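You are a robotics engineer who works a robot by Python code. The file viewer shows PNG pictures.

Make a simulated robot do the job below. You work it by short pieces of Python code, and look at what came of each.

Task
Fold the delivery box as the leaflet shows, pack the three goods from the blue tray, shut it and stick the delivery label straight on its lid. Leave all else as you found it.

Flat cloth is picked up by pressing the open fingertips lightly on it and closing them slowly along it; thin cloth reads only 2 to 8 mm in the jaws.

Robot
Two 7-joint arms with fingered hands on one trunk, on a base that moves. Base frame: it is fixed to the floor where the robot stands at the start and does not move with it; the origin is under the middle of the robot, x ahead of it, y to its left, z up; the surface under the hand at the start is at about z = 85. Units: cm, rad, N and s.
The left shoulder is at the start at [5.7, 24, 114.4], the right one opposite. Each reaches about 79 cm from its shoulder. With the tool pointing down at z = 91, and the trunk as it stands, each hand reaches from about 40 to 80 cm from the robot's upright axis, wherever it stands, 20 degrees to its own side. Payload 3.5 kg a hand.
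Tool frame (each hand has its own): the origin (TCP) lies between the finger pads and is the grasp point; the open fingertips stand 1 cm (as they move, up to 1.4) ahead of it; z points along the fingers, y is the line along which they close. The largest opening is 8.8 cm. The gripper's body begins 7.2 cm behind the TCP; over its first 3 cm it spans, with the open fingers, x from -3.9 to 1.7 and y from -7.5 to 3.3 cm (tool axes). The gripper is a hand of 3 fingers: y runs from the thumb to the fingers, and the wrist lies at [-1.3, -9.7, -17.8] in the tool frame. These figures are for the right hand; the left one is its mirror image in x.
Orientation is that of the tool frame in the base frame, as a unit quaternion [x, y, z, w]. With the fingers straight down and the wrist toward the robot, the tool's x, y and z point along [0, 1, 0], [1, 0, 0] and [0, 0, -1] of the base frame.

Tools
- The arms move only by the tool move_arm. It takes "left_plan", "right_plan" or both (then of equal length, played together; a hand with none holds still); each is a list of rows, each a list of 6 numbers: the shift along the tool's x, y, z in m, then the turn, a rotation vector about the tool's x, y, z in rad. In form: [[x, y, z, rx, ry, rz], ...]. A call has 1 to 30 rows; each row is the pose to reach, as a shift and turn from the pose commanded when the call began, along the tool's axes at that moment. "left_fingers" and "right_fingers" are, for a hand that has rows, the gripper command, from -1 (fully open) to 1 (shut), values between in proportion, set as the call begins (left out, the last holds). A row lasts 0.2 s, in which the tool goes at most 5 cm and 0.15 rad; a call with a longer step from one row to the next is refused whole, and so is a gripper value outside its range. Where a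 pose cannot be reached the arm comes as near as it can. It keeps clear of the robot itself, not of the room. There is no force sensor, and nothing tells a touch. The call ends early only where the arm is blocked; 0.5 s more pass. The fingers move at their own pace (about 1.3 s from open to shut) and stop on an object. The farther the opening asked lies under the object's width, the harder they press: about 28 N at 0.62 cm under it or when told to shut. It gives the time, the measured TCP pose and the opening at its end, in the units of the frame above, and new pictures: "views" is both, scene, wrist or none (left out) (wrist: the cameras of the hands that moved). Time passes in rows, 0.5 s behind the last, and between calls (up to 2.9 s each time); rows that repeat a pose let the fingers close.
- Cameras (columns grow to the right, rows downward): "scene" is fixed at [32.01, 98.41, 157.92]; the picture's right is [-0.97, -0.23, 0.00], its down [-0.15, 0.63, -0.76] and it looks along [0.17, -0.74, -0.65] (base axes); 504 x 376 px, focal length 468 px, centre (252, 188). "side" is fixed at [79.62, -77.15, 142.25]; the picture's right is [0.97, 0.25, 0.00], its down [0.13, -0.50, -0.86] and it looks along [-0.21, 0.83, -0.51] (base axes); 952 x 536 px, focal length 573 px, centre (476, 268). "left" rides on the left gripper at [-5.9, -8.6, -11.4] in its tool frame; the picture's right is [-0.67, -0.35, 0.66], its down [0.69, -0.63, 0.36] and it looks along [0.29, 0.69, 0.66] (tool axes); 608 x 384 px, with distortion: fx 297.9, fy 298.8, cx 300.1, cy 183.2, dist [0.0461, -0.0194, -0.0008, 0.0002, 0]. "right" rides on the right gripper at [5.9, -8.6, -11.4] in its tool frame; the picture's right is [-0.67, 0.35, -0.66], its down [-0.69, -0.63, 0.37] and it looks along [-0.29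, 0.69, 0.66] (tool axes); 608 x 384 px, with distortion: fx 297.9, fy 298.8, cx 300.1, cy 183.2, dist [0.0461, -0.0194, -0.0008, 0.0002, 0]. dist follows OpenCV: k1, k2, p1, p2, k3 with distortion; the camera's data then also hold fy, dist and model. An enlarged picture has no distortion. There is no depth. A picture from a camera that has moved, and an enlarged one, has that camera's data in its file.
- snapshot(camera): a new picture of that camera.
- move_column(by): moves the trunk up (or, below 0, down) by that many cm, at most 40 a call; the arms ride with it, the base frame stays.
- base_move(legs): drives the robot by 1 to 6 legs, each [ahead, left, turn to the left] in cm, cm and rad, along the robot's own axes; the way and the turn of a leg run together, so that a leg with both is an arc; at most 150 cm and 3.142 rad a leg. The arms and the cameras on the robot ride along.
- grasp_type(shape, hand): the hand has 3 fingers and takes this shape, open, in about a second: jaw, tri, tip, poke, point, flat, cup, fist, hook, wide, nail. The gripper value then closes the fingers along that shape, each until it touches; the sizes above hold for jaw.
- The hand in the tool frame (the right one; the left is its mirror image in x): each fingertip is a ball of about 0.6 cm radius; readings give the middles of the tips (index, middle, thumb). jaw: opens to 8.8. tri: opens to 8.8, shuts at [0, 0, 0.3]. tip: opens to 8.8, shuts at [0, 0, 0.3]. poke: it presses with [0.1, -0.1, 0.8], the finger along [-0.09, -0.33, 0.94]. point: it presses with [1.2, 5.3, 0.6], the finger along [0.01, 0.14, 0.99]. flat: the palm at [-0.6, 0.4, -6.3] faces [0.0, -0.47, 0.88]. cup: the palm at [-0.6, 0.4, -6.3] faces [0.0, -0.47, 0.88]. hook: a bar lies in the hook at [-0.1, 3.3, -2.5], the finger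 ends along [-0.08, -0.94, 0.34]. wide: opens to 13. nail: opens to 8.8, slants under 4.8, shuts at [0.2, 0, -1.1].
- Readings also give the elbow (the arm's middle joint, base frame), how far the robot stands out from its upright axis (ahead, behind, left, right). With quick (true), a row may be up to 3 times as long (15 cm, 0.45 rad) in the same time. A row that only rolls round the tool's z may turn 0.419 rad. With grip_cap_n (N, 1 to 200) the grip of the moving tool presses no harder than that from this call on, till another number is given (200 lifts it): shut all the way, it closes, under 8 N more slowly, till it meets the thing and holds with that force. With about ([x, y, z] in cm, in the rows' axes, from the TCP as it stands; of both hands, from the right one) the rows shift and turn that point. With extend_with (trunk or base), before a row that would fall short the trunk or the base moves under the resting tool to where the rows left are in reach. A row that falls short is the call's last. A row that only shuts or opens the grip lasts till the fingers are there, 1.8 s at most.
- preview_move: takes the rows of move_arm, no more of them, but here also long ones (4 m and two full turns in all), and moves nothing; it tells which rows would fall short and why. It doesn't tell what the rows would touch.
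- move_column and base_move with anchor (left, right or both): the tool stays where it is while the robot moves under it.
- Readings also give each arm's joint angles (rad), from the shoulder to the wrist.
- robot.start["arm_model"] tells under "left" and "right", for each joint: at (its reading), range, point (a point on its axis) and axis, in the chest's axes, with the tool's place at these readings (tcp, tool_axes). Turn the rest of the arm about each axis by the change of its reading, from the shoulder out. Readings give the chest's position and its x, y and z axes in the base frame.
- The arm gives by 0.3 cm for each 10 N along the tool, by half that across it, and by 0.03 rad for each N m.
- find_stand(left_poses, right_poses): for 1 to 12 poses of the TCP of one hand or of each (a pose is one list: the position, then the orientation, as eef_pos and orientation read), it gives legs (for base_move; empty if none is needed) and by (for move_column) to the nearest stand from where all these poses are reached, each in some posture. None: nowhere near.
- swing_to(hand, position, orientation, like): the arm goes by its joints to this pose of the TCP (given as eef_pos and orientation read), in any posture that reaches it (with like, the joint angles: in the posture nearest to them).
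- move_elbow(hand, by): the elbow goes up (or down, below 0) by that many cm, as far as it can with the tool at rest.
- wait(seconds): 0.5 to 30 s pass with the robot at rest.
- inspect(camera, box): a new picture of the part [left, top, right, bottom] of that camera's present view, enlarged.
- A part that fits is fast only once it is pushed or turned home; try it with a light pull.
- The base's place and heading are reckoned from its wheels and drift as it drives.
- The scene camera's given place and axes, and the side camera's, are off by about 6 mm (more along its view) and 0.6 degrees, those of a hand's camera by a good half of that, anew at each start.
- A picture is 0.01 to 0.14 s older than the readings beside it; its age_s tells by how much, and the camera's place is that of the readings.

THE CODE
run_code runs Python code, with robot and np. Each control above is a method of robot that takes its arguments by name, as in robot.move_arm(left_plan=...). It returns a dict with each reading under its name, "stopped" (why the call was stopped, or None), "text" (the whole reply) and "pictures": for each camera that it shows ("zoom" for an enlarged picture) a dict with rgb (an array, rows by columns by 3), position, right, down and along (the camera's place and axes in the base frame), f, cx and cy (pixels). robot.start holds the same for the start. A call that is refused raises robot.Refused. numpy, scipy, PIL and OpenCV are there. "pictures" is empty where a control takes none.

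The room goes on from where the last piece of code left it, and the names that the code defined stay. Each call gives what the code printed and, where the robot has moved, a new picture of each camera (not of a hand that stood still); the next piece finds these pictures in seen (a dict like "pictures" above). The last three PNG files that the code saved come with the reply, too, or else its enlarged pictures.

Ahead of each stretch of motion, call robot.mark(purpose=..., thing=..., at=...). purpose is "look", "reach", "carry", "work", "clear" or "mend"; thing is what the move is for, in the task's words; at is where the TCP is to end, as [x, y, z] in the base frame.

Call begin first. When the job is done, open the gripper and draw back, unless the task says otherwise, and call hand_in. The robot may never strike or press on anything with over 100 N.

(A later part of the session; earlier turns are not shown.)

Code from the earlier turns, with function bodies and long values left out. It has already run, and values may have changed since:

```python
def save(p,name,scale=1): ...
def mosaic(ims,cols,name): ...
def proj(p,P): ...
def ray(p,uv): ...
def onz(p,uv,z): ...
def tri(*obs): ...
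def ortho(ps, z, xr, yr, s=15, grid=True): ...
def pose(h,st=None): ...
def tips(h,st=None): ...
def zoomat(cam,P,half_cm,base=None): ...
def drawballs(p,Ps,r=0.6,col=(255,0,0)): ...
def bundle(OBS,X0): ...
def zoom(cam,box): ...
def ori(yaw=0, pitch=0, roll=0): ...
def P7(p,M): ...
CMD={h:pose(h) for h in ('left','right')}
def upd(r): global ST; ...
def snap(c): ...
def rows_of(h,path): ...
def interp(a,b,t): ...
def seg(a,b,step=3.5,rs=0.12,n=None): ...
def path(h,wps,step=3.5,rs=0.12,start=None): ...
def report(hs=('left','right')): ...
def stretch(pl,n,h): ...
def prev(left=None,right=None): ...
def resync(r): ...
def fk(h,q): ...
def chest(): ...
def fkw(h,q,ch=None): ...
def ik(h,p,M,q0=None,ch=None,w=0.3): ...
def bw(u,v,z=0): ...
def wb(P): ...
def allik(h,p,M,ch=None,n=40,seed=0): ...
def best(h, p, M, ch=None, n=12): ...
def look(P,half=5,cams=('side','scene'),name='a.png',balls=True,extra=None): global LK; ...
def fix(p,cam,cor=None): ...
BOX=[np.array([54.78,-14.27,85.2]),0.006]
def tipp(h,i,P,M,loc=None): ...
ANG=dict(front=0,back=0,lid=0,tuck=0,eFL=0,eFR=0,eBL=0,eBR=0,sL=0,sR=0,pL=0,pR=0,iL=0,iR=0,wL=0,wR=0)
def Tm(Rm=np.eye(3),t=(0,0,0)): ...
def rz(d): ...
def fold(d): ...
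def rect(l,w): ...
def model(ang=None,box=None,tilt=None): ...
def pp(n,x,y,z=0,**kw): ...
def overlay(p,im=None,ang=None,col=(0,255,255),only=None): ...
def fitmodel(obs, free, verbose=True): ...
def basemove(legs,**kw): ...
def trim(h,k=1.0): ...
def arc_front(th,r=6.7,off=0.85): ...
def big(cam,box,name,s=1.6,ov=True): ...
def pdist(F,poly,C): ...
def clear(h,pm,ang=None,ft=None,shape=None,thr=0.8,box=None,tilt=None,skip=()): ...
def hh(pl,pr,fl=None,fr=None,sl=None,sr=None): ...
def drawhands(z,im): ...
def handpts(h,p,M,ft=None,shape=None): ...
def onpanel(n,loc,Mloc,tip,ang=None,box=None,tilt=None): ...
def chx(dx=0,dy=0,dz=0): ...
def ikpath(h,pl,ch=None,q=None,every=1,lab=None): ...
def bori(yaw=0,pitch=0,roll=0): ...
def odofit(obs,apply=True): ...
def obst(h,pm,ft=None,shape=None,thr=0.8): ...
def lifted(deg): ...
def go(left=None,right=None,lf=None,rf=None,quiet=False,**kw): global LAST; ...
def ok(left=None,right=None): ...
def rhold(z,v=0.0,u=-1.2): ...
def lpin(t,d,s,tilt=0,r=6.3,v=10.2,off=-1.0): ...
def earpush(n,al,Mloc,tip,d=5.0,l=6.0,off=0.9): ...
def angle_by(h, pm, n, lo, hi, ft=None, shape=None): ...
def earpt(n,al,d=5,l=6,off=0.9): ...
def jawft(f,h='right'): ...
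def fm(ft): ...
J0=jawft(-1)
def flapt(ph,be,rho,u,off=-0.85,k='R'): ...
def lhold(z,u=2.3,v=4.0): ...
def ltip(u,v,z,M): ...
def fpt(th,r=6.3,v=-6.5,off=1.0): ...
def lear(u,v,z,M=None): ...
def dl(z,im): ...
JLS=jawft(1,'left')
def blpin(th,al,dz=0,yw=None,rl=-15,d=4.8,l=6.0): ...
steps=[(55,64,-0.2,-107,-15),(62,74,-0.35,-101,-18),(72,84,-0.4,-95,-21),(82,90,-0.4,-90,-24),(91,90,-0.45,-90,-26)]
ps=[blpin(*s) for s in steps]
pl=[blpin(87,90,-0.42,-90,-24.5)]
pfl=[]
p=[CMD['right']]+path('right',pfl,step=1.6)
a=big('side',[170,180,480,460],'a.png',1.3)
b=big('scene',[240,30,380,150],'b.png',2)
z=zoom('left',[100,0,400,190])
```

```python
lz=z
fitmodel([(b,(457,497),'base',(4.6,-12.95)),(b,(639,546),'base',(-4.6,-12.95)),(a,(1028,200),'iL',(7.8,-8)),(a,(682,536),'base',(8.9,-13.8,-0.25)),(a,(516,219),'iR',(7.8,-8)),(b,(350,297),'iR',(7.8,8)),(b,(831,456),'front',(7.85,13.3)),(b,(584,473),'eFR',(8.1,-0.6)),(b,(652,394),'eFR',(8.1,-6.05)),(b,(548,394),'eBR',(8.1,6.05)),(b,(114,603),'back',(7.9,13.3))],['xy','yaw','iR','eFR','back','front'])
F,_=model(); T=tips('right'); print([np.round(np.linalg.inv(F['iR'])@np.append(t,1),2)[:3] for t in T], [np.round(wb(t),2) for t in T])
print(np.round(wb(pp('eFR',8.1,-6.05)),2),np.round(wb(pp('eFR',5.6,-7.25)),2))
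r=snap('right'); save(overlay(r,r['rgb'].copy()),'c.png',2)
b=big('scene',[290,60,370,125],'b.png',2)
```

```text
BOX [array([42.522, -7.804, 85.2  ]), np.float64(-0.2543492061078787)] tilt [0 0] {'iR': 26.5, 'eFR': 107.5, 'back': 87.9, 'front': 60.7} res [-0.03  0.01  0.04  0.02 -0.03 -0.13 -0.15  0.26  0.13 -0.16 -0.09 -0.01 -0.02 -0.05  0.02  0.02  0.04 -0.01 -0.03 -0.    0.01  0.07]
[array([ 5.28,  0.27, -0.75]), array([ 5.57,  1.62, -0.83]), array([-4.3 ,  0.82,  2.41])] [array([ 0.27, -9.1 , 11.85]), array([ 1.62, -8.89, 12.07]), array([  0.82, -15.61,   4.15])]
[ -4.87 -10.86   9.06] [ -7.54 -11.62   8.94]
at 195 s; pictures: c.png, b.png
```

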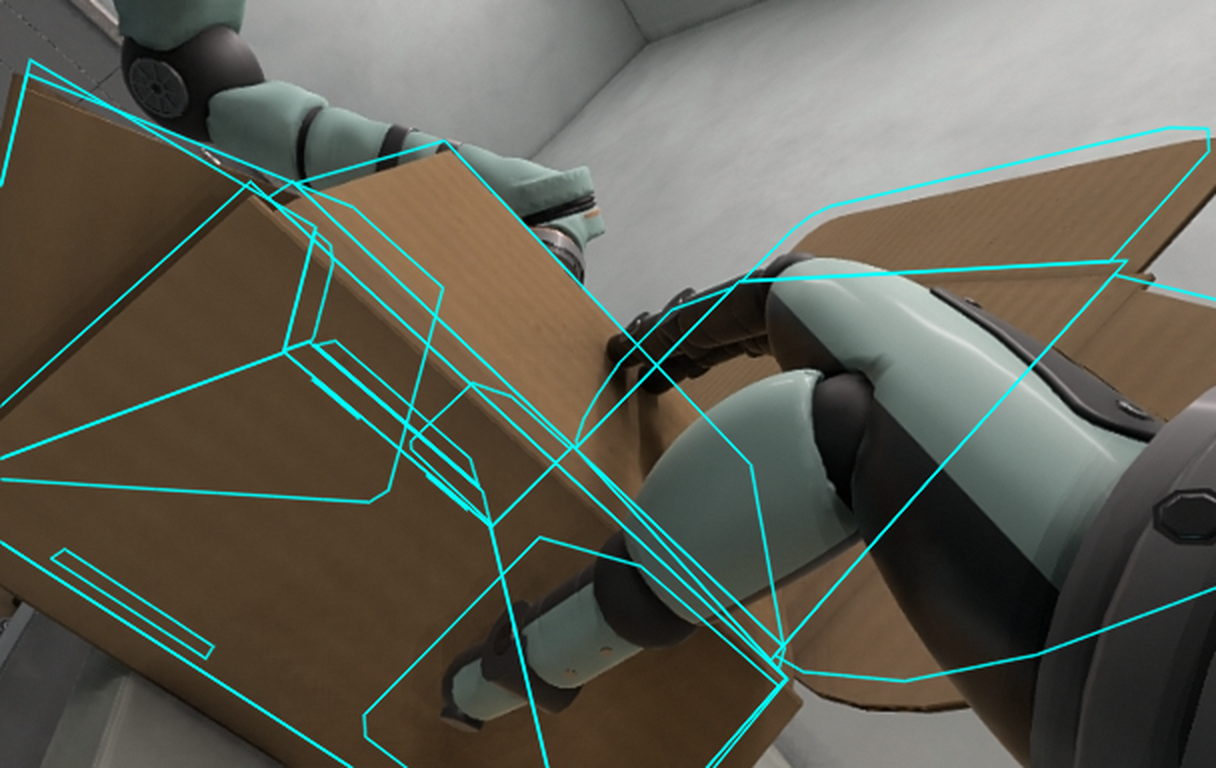

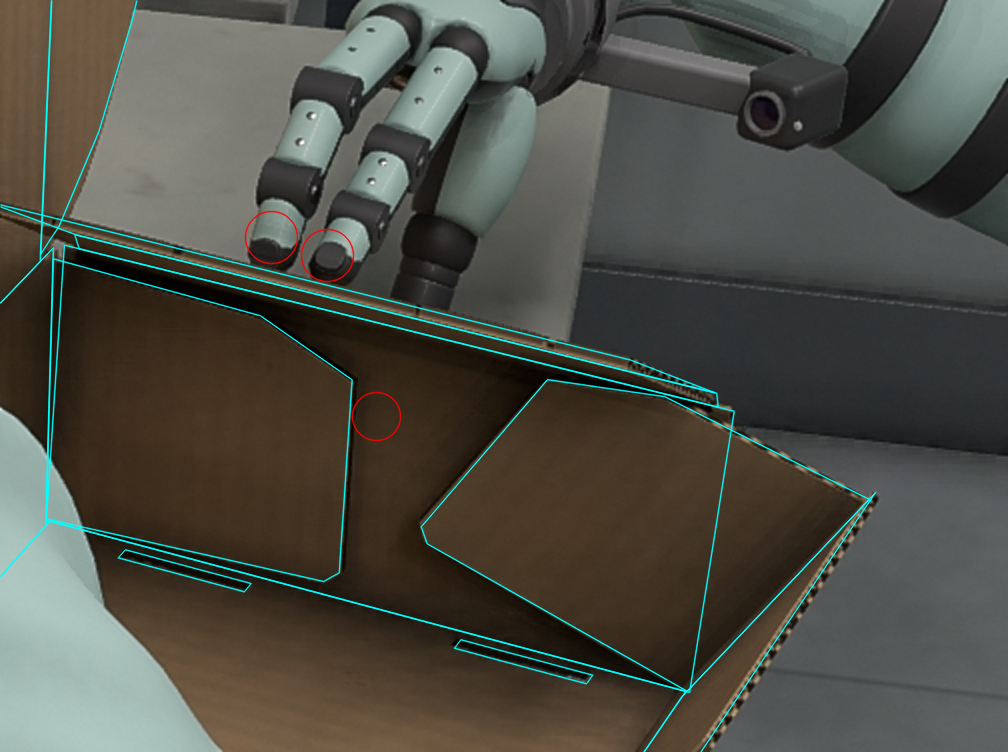

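```python
ANG.update(pR=29.5,iR=29.5)
pfl=[tipp('right',0,flapt(90,be,rho,0.8,-0.85),bori(90,pt),fm(J0)) for be,rho,pt in [(67,5.5,51),(75,5.5,49.5)]]
print([np.round(wb(pm[0]+pm[1]@J0[2]),2) for pm in pfl],[np.round(wb(pm[0]+pm[1]@fm(J0)),2) for pm in pfl])
go(right=path('right',pfl,step=0.7))
ANG.update(pR=36,iR=36)
b=big('scene',[290,60,370,125],'b.png',2)
l=snap('left'); z=zoom('left',[100,0,400,190]); save(overlay(z,z['rgb'].copy()),'c.png',1.8)
```

```text
[array([  0.62, -14.8 ,   3.76]), array([  0.62, -14.6 ,   3.22])] [array([ 0.8 , -8.46, 11.37]), array([ 0.8 , -8.06, 10.66])]
NOTE ["right joints allow a turn about the tool's z of: [1.92, -3.665]"]
right at [ 40.16 -19.12  92.28] err [-0.08 -0.07  0.03] rot [ 0.006 -0.007 -0.005] w 8.22 q [0.279, 0.325, 0.072, 1.888, 2.129, -1.494, -0.648] elb [9.41, -40.88, 86.94]
   tips [[40.48, -15.7, 95.85], [41.91, -16.05, 95.75], [39.37, -22.15, 88.34]]
at 197 s; pictures: scene, right, side, b.png, c.png
```

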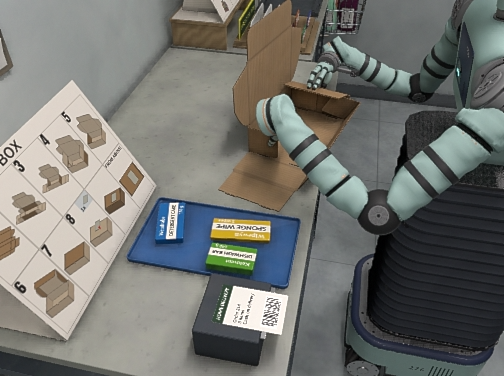

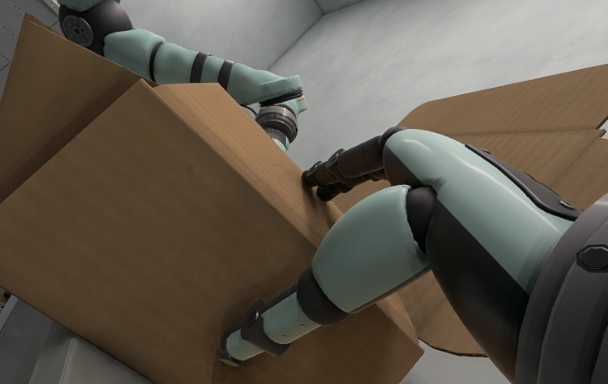

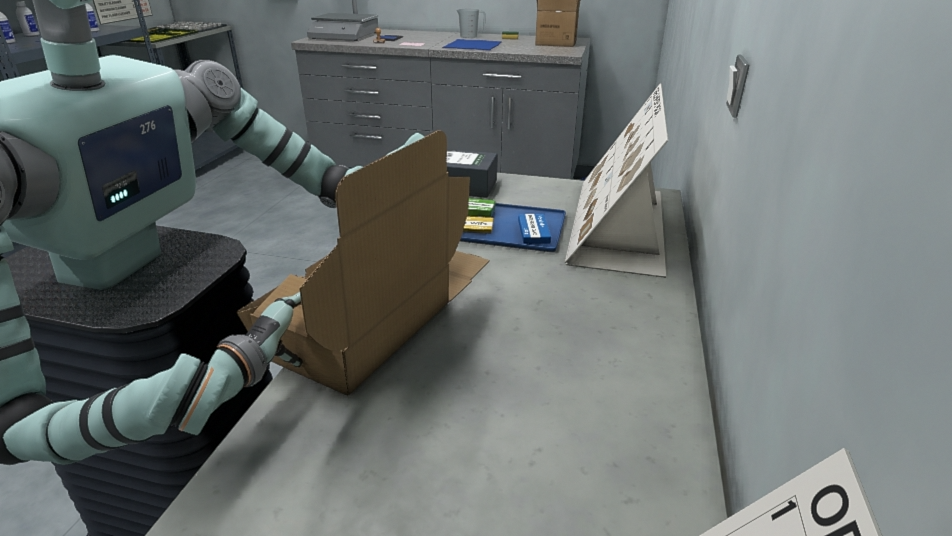

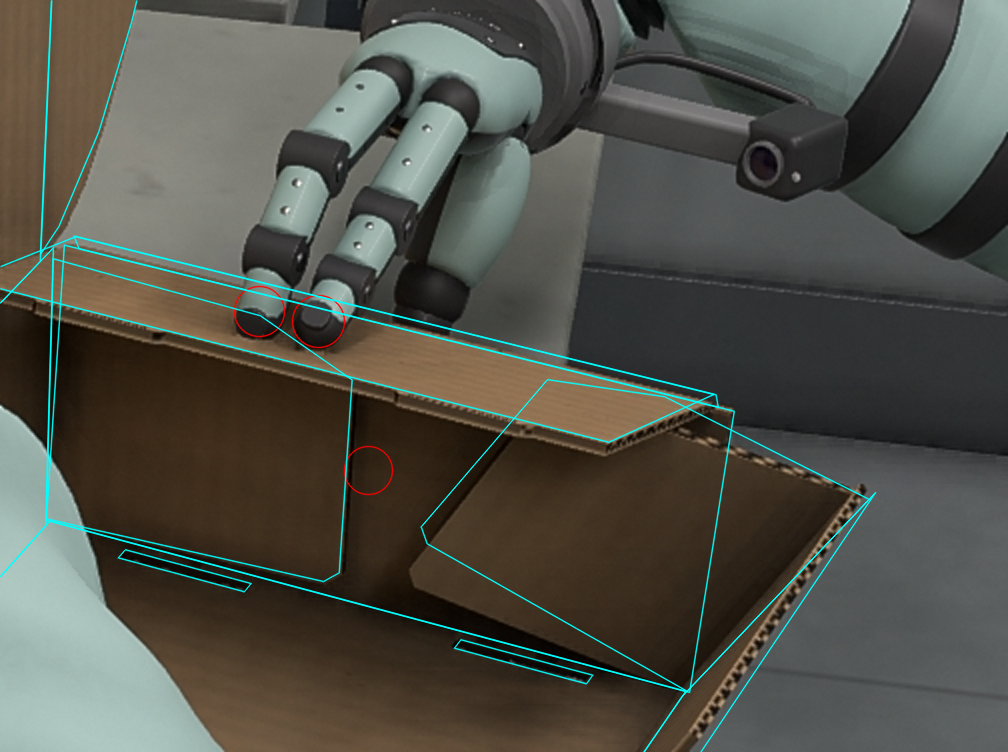

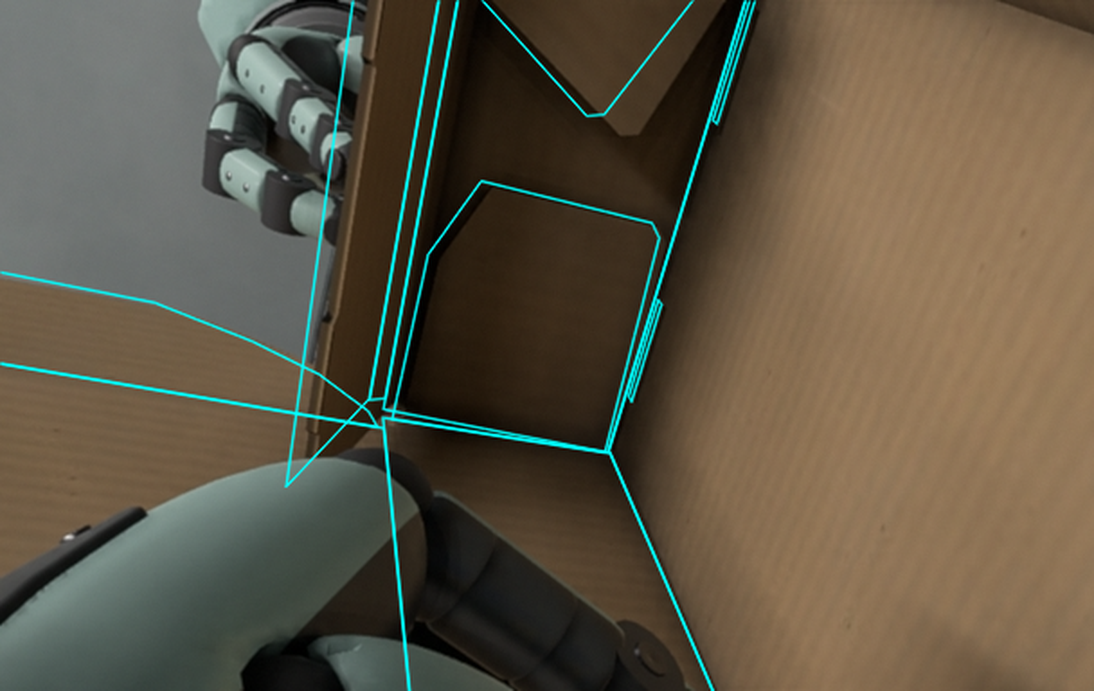

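```python
fitmodel([(b,(862,487),'front',(7.85,13.3)),(b,(410,568),'eFR',(8.1,-0.6)),(b,(607,455),'iR',(7.8,-8))],['iR','eFR','front'])
pfl=[tipp('right',0,flapt(90,be,rho,0.8,-0.85),bori(90,pt),fm(J0)) for be,rho,pt in [(82,5.5,48.5),(88,5.5,48)]]
print([np.round(wb(pm[0]+pm[1]@J0[2]),2) for pm in pfl],[np.round(wb(pm[0]+pm[1]@fm(J0)),2) for pm in pfl])
go(right=path('right',pfl,step=0.5))
ANG.update(pR=43,iR=43)
b=big('scene',[290,60,370,125],'b.png',2)
l=snap('left'); z=zoom('left',[100,0,400,190]); save(overlay(z,z['rgb'].copy()),'c.png',1.8)
```

```text
BOX [array([42.522, -7.804, 85.2  ]), np.float64(-0.2543492061078787)] tilt [0 0] {'iR': 38.1, 'eFR': 116.1, 'front': 63.2} res [ 0.05 -0.08  0.02 -0.   -0.02 -0.  ]
[array([  0.62, -14.46,   2.67]), array([  0.62, -14.36,   2.14])] [array([ 0.8, -7.8, 10. ]), array([ 0.8 , -7.63,  9.41])]
NOTE ["right joints allow a turn about the tool's z of: [1.745, -3.665]"]
right at [ 40.29 -18.98  91.45] err [-0.03 -0.25  0.36] rot [ 0.013 -0.012 -0.005] w 8.09 q [0.278, 0.321, 0.059, 1.874, 2.11, -1.492, -0.663] elb [9.2, -40.89, 86.58]
   tips [[40.69, -15.46, 95.26], [42.11, -15.74, 95.32], [39.44, -22.15, 87.47]]
at 199 s; pictures: scene, right, side, b.png, c.png
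```

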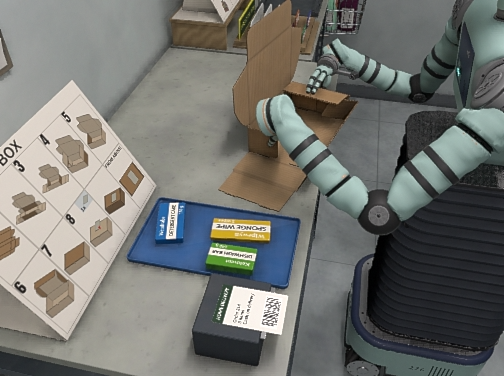

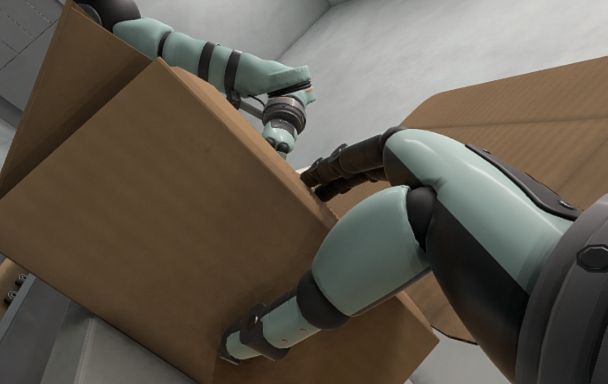

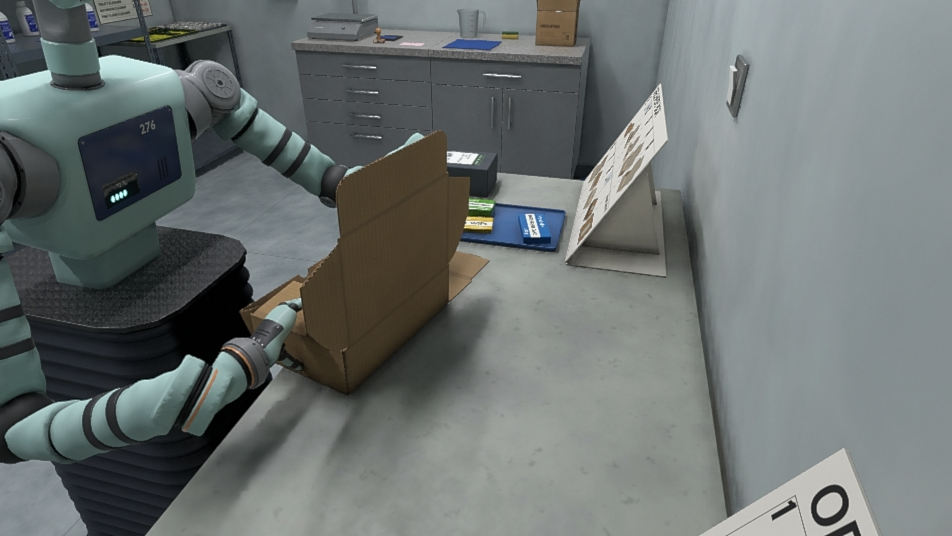

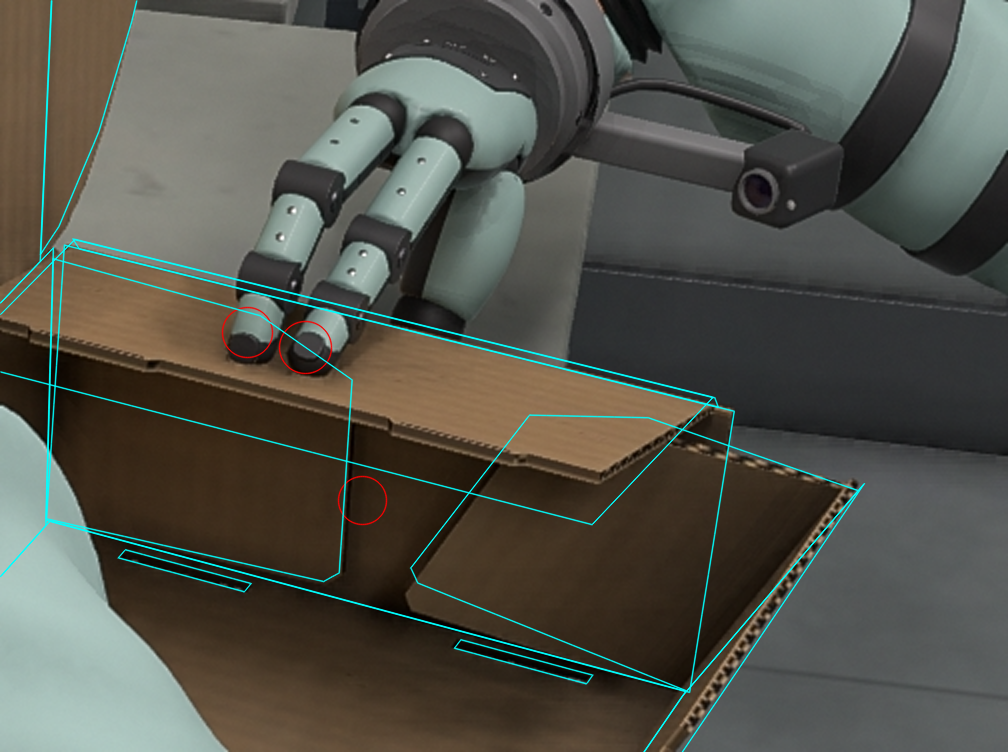

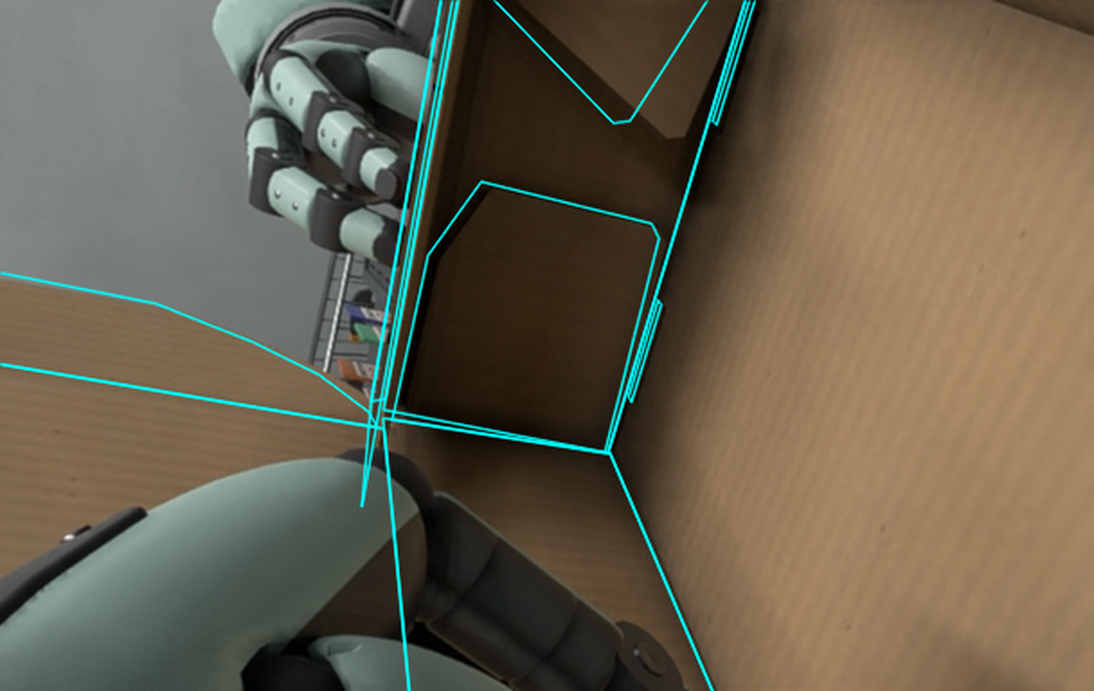

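```python
fitmodel([(b,(856,482),'front',(7.85,13.3)),(b,(406,595),'eFR',(8.1,-0.6)),(b,(601,484),'iR',(7.8,-8))],['iR','eFR','front'])
MQ=bori(-75,15,0)
rel=[(CMD['left'][0]+[0,0,0.3],CMD['left'][1]),(bw(1.8,13.6,9.6),CMD['left'][1])]
tr=[(bw(-6,7,11.2),bori(-80,12,-8)),(bw(-14,-1,10.2),MQ),(bw(-15.4,-5,7),MQ),(bw(-15,-5.5,5.2),MQ)]
ps=[(bw(u,-5.5,z),MQ) for u,z in [(-14,5.2),(-13,5.3),(-12.1,5.4),(-11.25,5.4)]]
p=path('left',rel+tr,step=3.6)
for pm in p: print(np.round(wb(pm[0]),1),clear('left',pm,ft=JLS,thr=1.0,ang=dict(back=82)),hh(pm,pose('right'),JLS))
for pm in ps: print(angle_by('left',pm,'front',50,110,JLS))
print(ok(left=p+ps))
```

```text
BOX [array([42.522, -7.804, 85.2  ]), np.float64(-0.2543492061078787)] tilt [0 0] {'iR': 35.6, 'eFR': 121.4, 'front': 64.8} res [ 0.03 -0.09  0.06 -0.01 -0.03 -0.01]
[ 2.9 12.5  5.2] tip0-eBL 0.9, tip1-eBL 0.8, th-eBL -0.7, tip2-eBL -0.4 f1/tip1 16.1
[ 2.3 13.   7.4] f0-eBL 0.9, tip0-eBL 0.3, f1-eBL 0.9, tip1-eBL 0.3, th-eBL 0.1, tip2-eBL -0.4 f0/tip1 16.5
[ 1.8 13.6  9.6]  f0/tip1 17.2
[ 0.2 12.3  9.9]  f0/tip0 16.1
[-1.3 11.  10.2]  f0/tip0 15.1
[-2.9  9.6 10.6]  f1/tip0 14.2
[-4.4  8.3 10.9]  f1/tip0 13.3
[-6.   7.  11.2]  f1/tip0 12.6
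[-8.  5. 11.]  f1/tip0 11.7
[-10.    3.   10.7]  f1/tip0 11.4
[-12.    1.   10.5]  f1/tip0 11.7
[-14.   -1.   10.2]  f1/f0 12.6
[-14.7  -3.    8.6]  f1/f0 12.3
[-15.4  -5.    7. ]  f1/f0 12.5
[-15.   -5.5   5.2] f1-front 0.8 f1/f0 12.2
(np.float64(66.0), 'f1')
(np.float64(74.0), 'f1')
(np.float64(80.0), 'f1')
(np.float64(88.0), 'f1')
every row is in reach
left fingertips at the last pose, as now bent (base frame): [[29.7, -10.6, 90.4], [31.1, -10.7, 90.5], [30.1, -9.7, 90.3]]
True
at 201 s; pictures: scene, side
```

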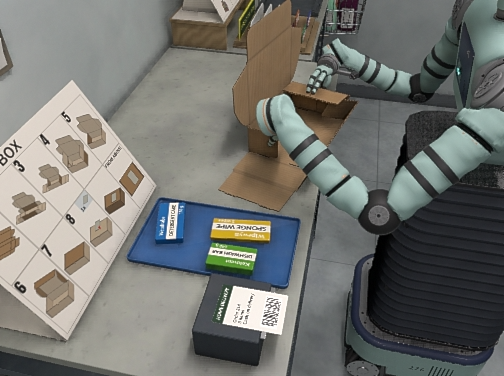

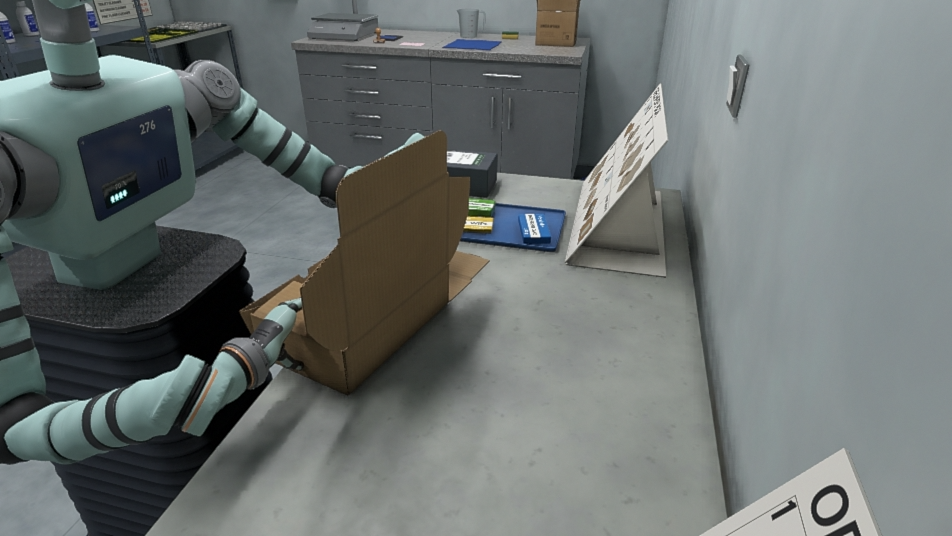

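```python
robot.mark(purpose='reach',thing='front wall of the box',at=[float(x) for x in tr[-1][0]])
p=[CMD['left']]+path('left',[(bw(2.2,13.2,9.8),CMD['left'][1])],step=2.6)
go(left=p,lf=0.35,quiet=True)
go(left=path('left',tr,step=3.6),lf=1)
ANG.update(back=82,eBL=68)
b=big('scene',[270,50,380,140],'b.png',2)
a=big('side',[170,220,420,440],'a.png',1.3)
```

```text
NOTE ["left joints allow a turn about the tool's z of: [3.491, -2.094]"]
NOTE ["left joints allow a turn about the tool's z of: [4.538, -1.396]"]
left at [26.52 -9.5  90.51] err [-0.1  -0.15  0.11] rot [-0.003 -0.003  0.001] w 0.0 q [0.534, 0.438, -0.607, 2.313, 1.545, -1.627, 0.18] elb [16.62, 26.0, 89.71]
   tips [[26.09, -9.33, 90.21], [27.31, -9.53, 90.33], [26.62, -9.59, 90.53]]
at 207 s; pictures: scene, left, side, b.png, a.png
```

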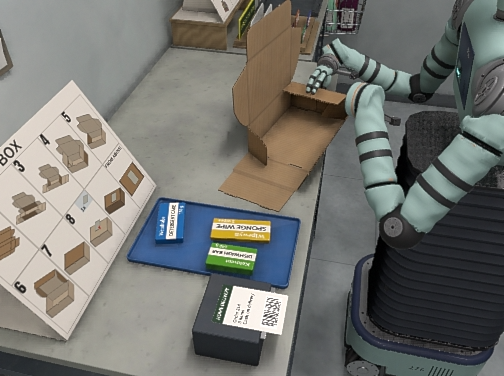

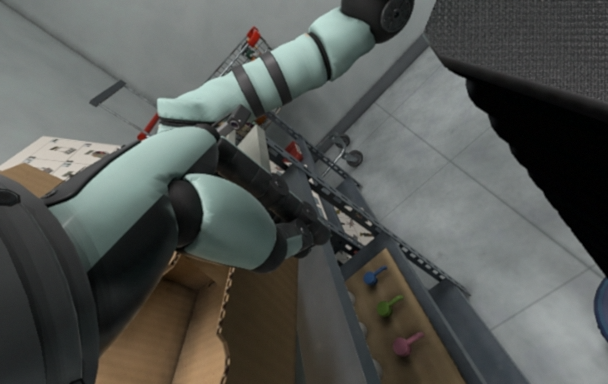

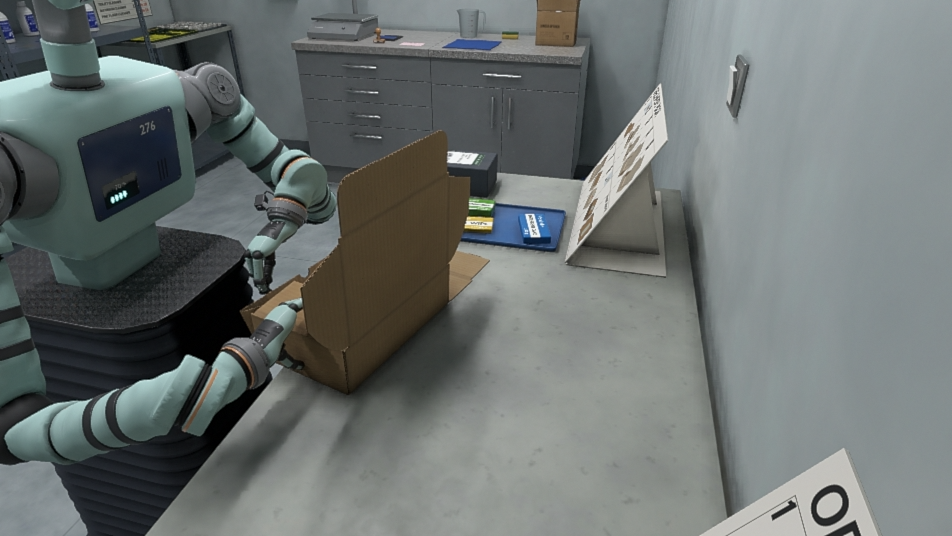

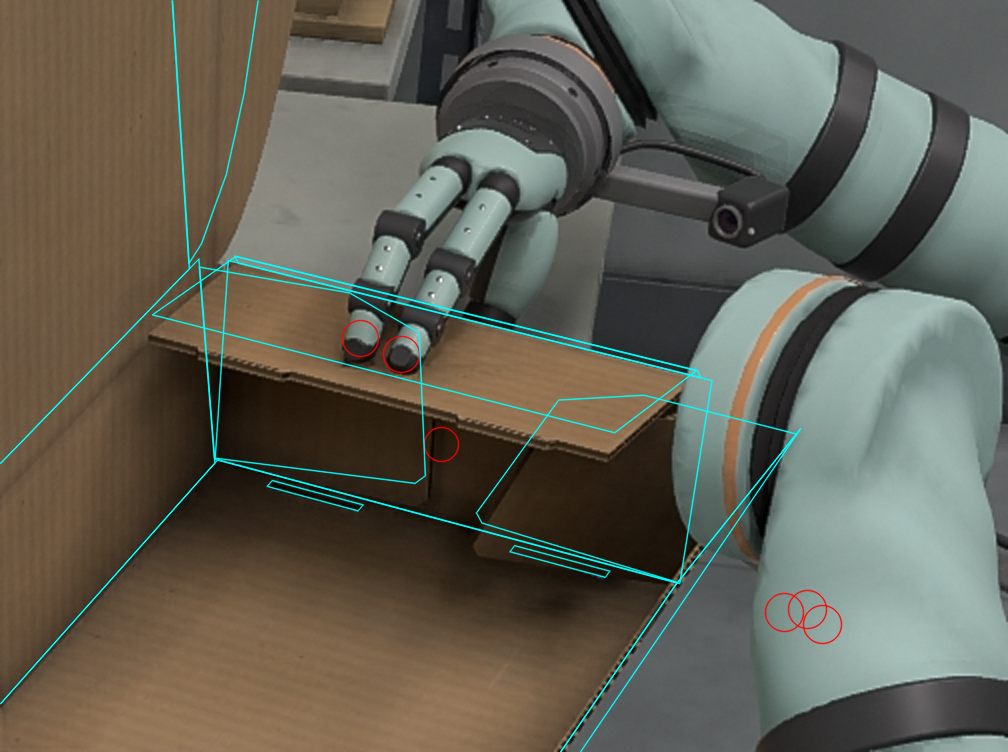

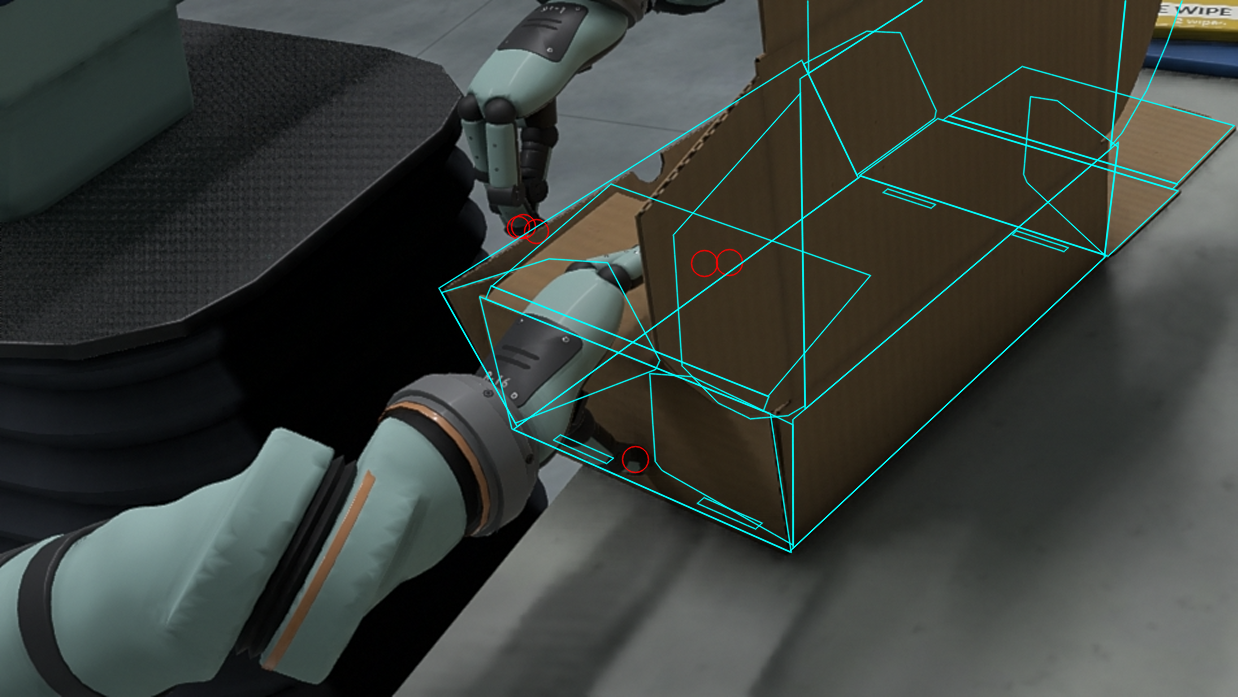

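```python
ps=[(bw(u,-5.5,z),MQ) for u,z in [(-14,5.2),(-13.1,5.3),(-12.4,5.3),(-11.7,5.4),(-11.1,5.4)]]
robot.mark(purpose='work',thing='front wall of the box',at=[float(x) for x in ps[-1][0]])
go(left=ps)
ANG.update(back=87,front=89,eFR=92,pR=43,iR=43)
b=big('scene',[270,50,380,140],'b.png',2)
a=big('side',[170,220,420,440],'a.png',1.3)
r=snap('right'); save(overlay(r,r['rgb'].copy()),'c.png',1.6); report(['right'])
```

```text
NOTE ["left joints allow a turn about the tool's z of: [4.363, -1.396]"]
left at [ 30.14 -10.39  90.65] err [-0.25 -0.06  0.05] rot [-0.001 -0.001 -0.001] w 0.0 q [0.614, 0.403, -0.581, 2.176, 1.59, -1.62, 0.122] elb [19.16, 24.71, 90.51]
   tips [[29.71, -10.22, 90.36], [30.98, -10.38, 90.47], [30.23, -10.57, 90.66]]
right at [ 40.29 -18.7   91.14] err [-0.03  0.03  0.05] rot [-0.001 -0.004 -0.002] w 7.5 q [0.281, 0.325, 0.052, 1.878, 2.094, -1.492, -0.649] elb [9.4, -40.84, 86.41]
   tips [[40.56, -15.78, 93.74], [42.03, -15.47, 94.7], [39.62, -21.6, 87.56]]
at 211 s; pictures: scene, left, side, b.png, a.png, c.png
```

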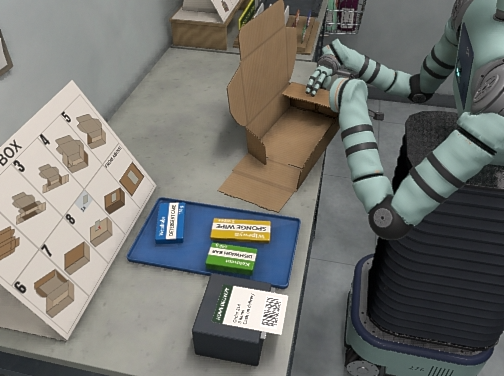

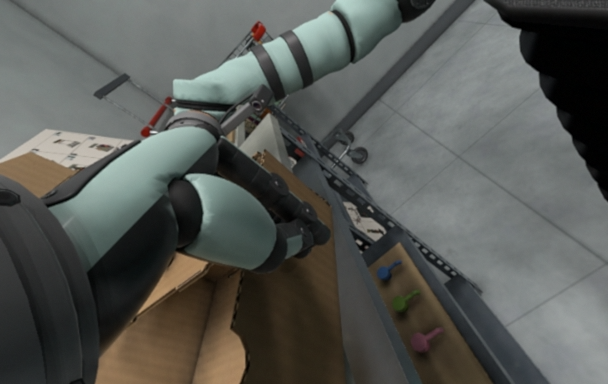

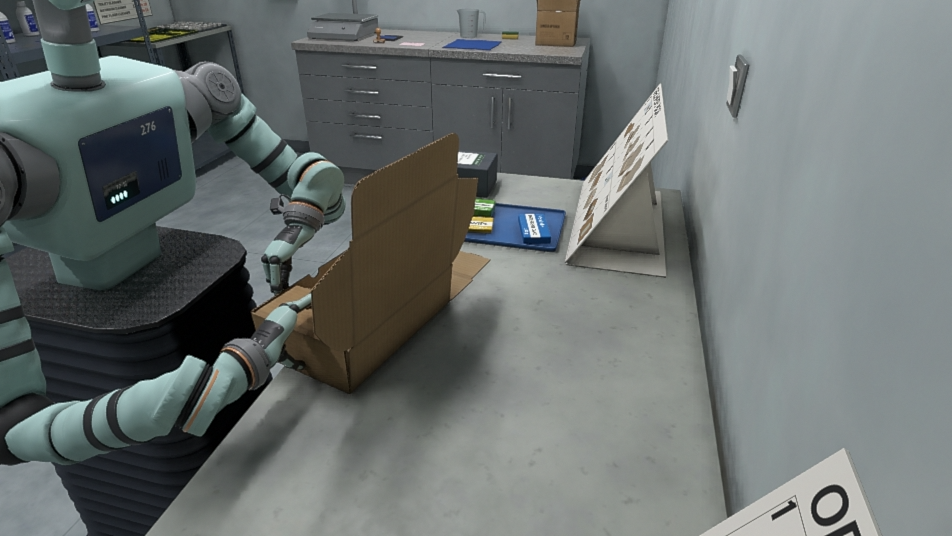

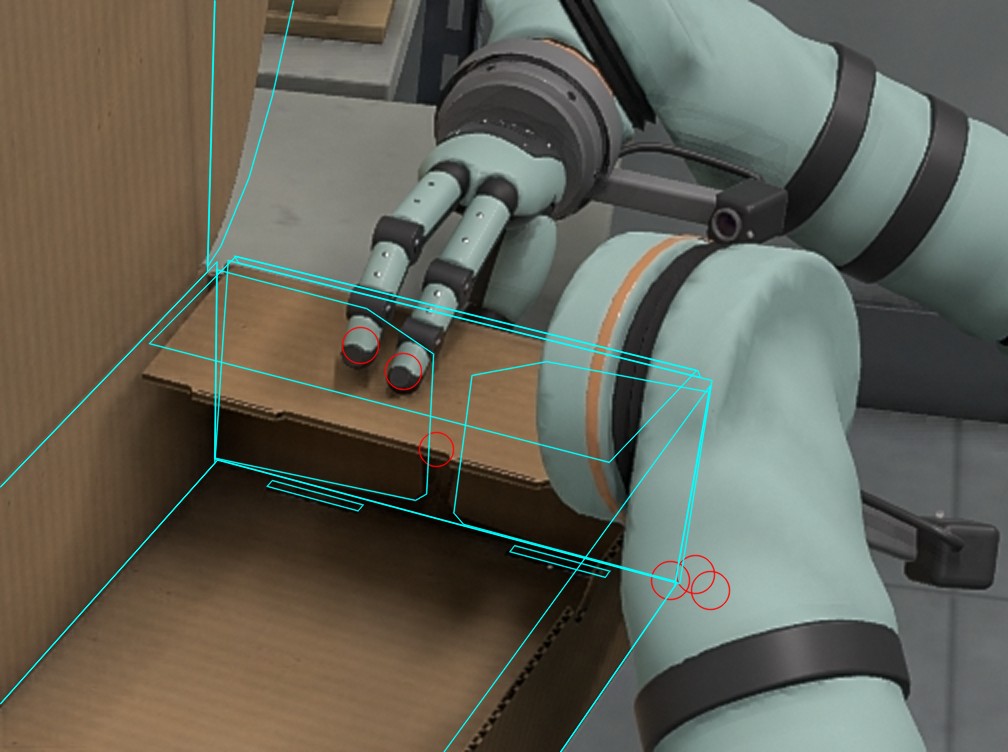

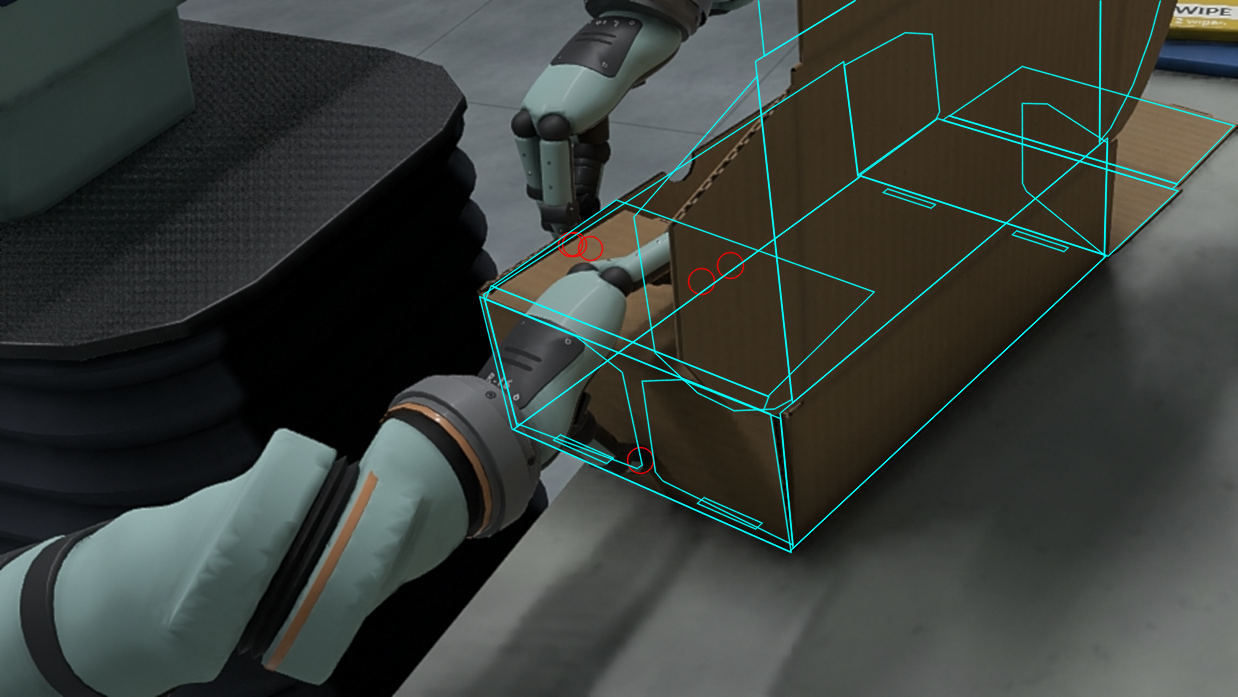

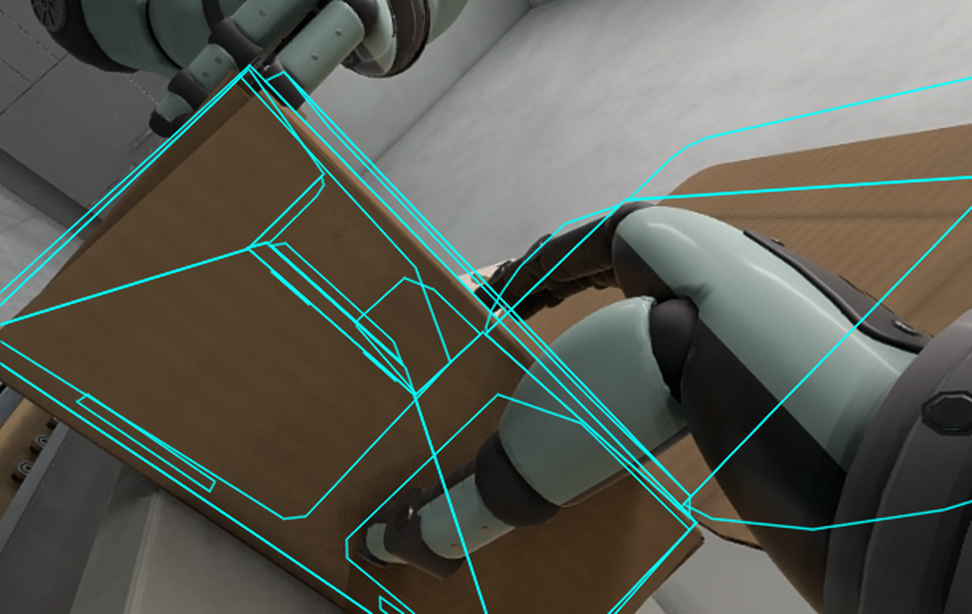

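```python
BOX[0]=BOX[0]+[0.15,0,0]
def rollpose(be,rho,zt,u=0.8,k='R',h='right',vt=14.42):
    s=-1 if k=='R' else 1
    Fp=wb(flapt(90,be,rho,u,-0.85,k)); T=np.array([u,s*vt,zt]); d=np.linalg.norm(Fp-T)
    pt=np.degrees(np.arctan2(Fp[2]-T[2],abs(Fp[1]-T[1]))); f=2*(9.9-d)/8.6-1
    ft=jawft(np.clip(f,-1,1),h); return tipp(h,0,bw(*Fp),bori(-90*s,pt),fm(ft)),f,pt
RP=[rollpose(*x) for x in [(105,5.4,2.7),(116,5.3,3.0),(127,5.2,3.3),(138,5.1,3.5),(148,5.0,3.6),(157,4.9,3.6)]]
for (pm,f,pt),be in zip(RP,(105,116,127,138,148,157)): print(np.round(wb(pm[0]),1),round(f,2),round(pt),clear('right',pm,ang=dict(pR=be/2,iR=be/2),ft=jawft(f),thr=0.8))
p1=path('right',[x[0] for x in RP[:3]],step=1.5,rs=0.14); p2=path('right',[x[0] for x in RP[3:]],step=1.5,rs=0.14,start=p1[-1])
print(len(p1),len(p2))
if ok(right=p1+p2):
    robot.mark(purpose='work',thing='right inner side panel of the box',at=[float(x) for x in p2[-1][0]])
    go(right=p1,rf=RP[2][1]) and go(right=p2,rf=RP[-1][1])
ANG.update(back=85,pR=78,iR=78)
b=big('scene',[270,50,380,140],'b.png',2)
a=big('side',[170,220,420,440],'a.png',1.3)
```

```text
[  0.6 -11.2   5.4] -0.67 36 th-eBR 0.7, tip2-eBR 0.3, th-sR 0.5, tip2-sR 0.1, f0-iR 0.7, tip0-iR 0.0, f1-iR 0.6, tip1-iR -0.0
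[  0.6 -11.3   5.1] -0.45 29 th-eBR 0.7, tip2-eBR 0.3, th-sR 0.4, tip2-sR 0.1, f0-iR 0.7, tip0-iR 0.0, f1-iR 0.6, tip1-iR -0.0
[  0.6 -11.4   4.8] -0.23 22 th-eBR 0.6, tip2-eBR 0.3, th-sR 0.3, tip2-sR 0.1, f0-iR 0.7, tip0-iR 0.0, f1-iR 0.7, tip1-iR -0.0
[  0.6 -11.7   4.5] -0.02 14 th-eBR 0.5, tip2-eBR 0.3, th-sR 0.2, tip2-sR 0.0, f0-iR 0.7, tip0-iR 0.0, f1-iR 0.7, tip1-iR -0.0
[  0.6 -12.    4.2] 0.16 8 th-eBR 0.4, tip2-eBR 0.3, th-sR 0.2, tip2-sR 0.0, f0-iR 0.7, tip0-iR 0.0, f1-iR 0.7, tip1-iR -0.0
[  0.6 -12.3   4. ] 0.32 3 th-eBR 0.4, tip2-eBR 0.3, th-sR 0.1, tip2-sR 0.0, f0-iR 0.7, tip0-iR -0.0, f1-iR 0.7, tip1-iR 0.0
4 3
every row is in reach
right fingertips at the last pose, as now bent (base frame): [[40.6, -15.8, 89.1], [42.2, -15.3, 89.2], [38.8, -24.3, 88.8]]
NOTE ["right joints allow a turn about the tool's z of: [1.92, -4.014]"]
right at [ 40.37 -19.07  90.21] err [-0.01 -0.04  0.24] rot [-0.002 -0.001 -0.003] w 6.74 q [0.436, 0.534, -0.143, 1.988, 1.819, -1.583, -0.218] elb [14.48, -45.44, 90.35]
   tips [[40.91, -15.3, 91.18], [42.19, -15.55, 91.44], [39.58, -21.97, 88.7]]
NOTE ["right joints allow a turn about the tool's z of: [1.92, -4.189]"]
right at [ 40.   -19.83  89.1 ] err [-0.16  0.03 -0.11] rot [-0.001 -0.002 -0.007] w 4.93 q [0.606, 0.654, -0.328, 2.007, 1.763, -1.752, 0.084] elb [18.42, -47.03, 93.84]
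   tips [[40.37, -16.47, 88.98], [41.79, -16.75, 88.95], [39.37, -22.29, 88.73]]
at 216 s; pictures: scene, right, side, b.png, a.png
```

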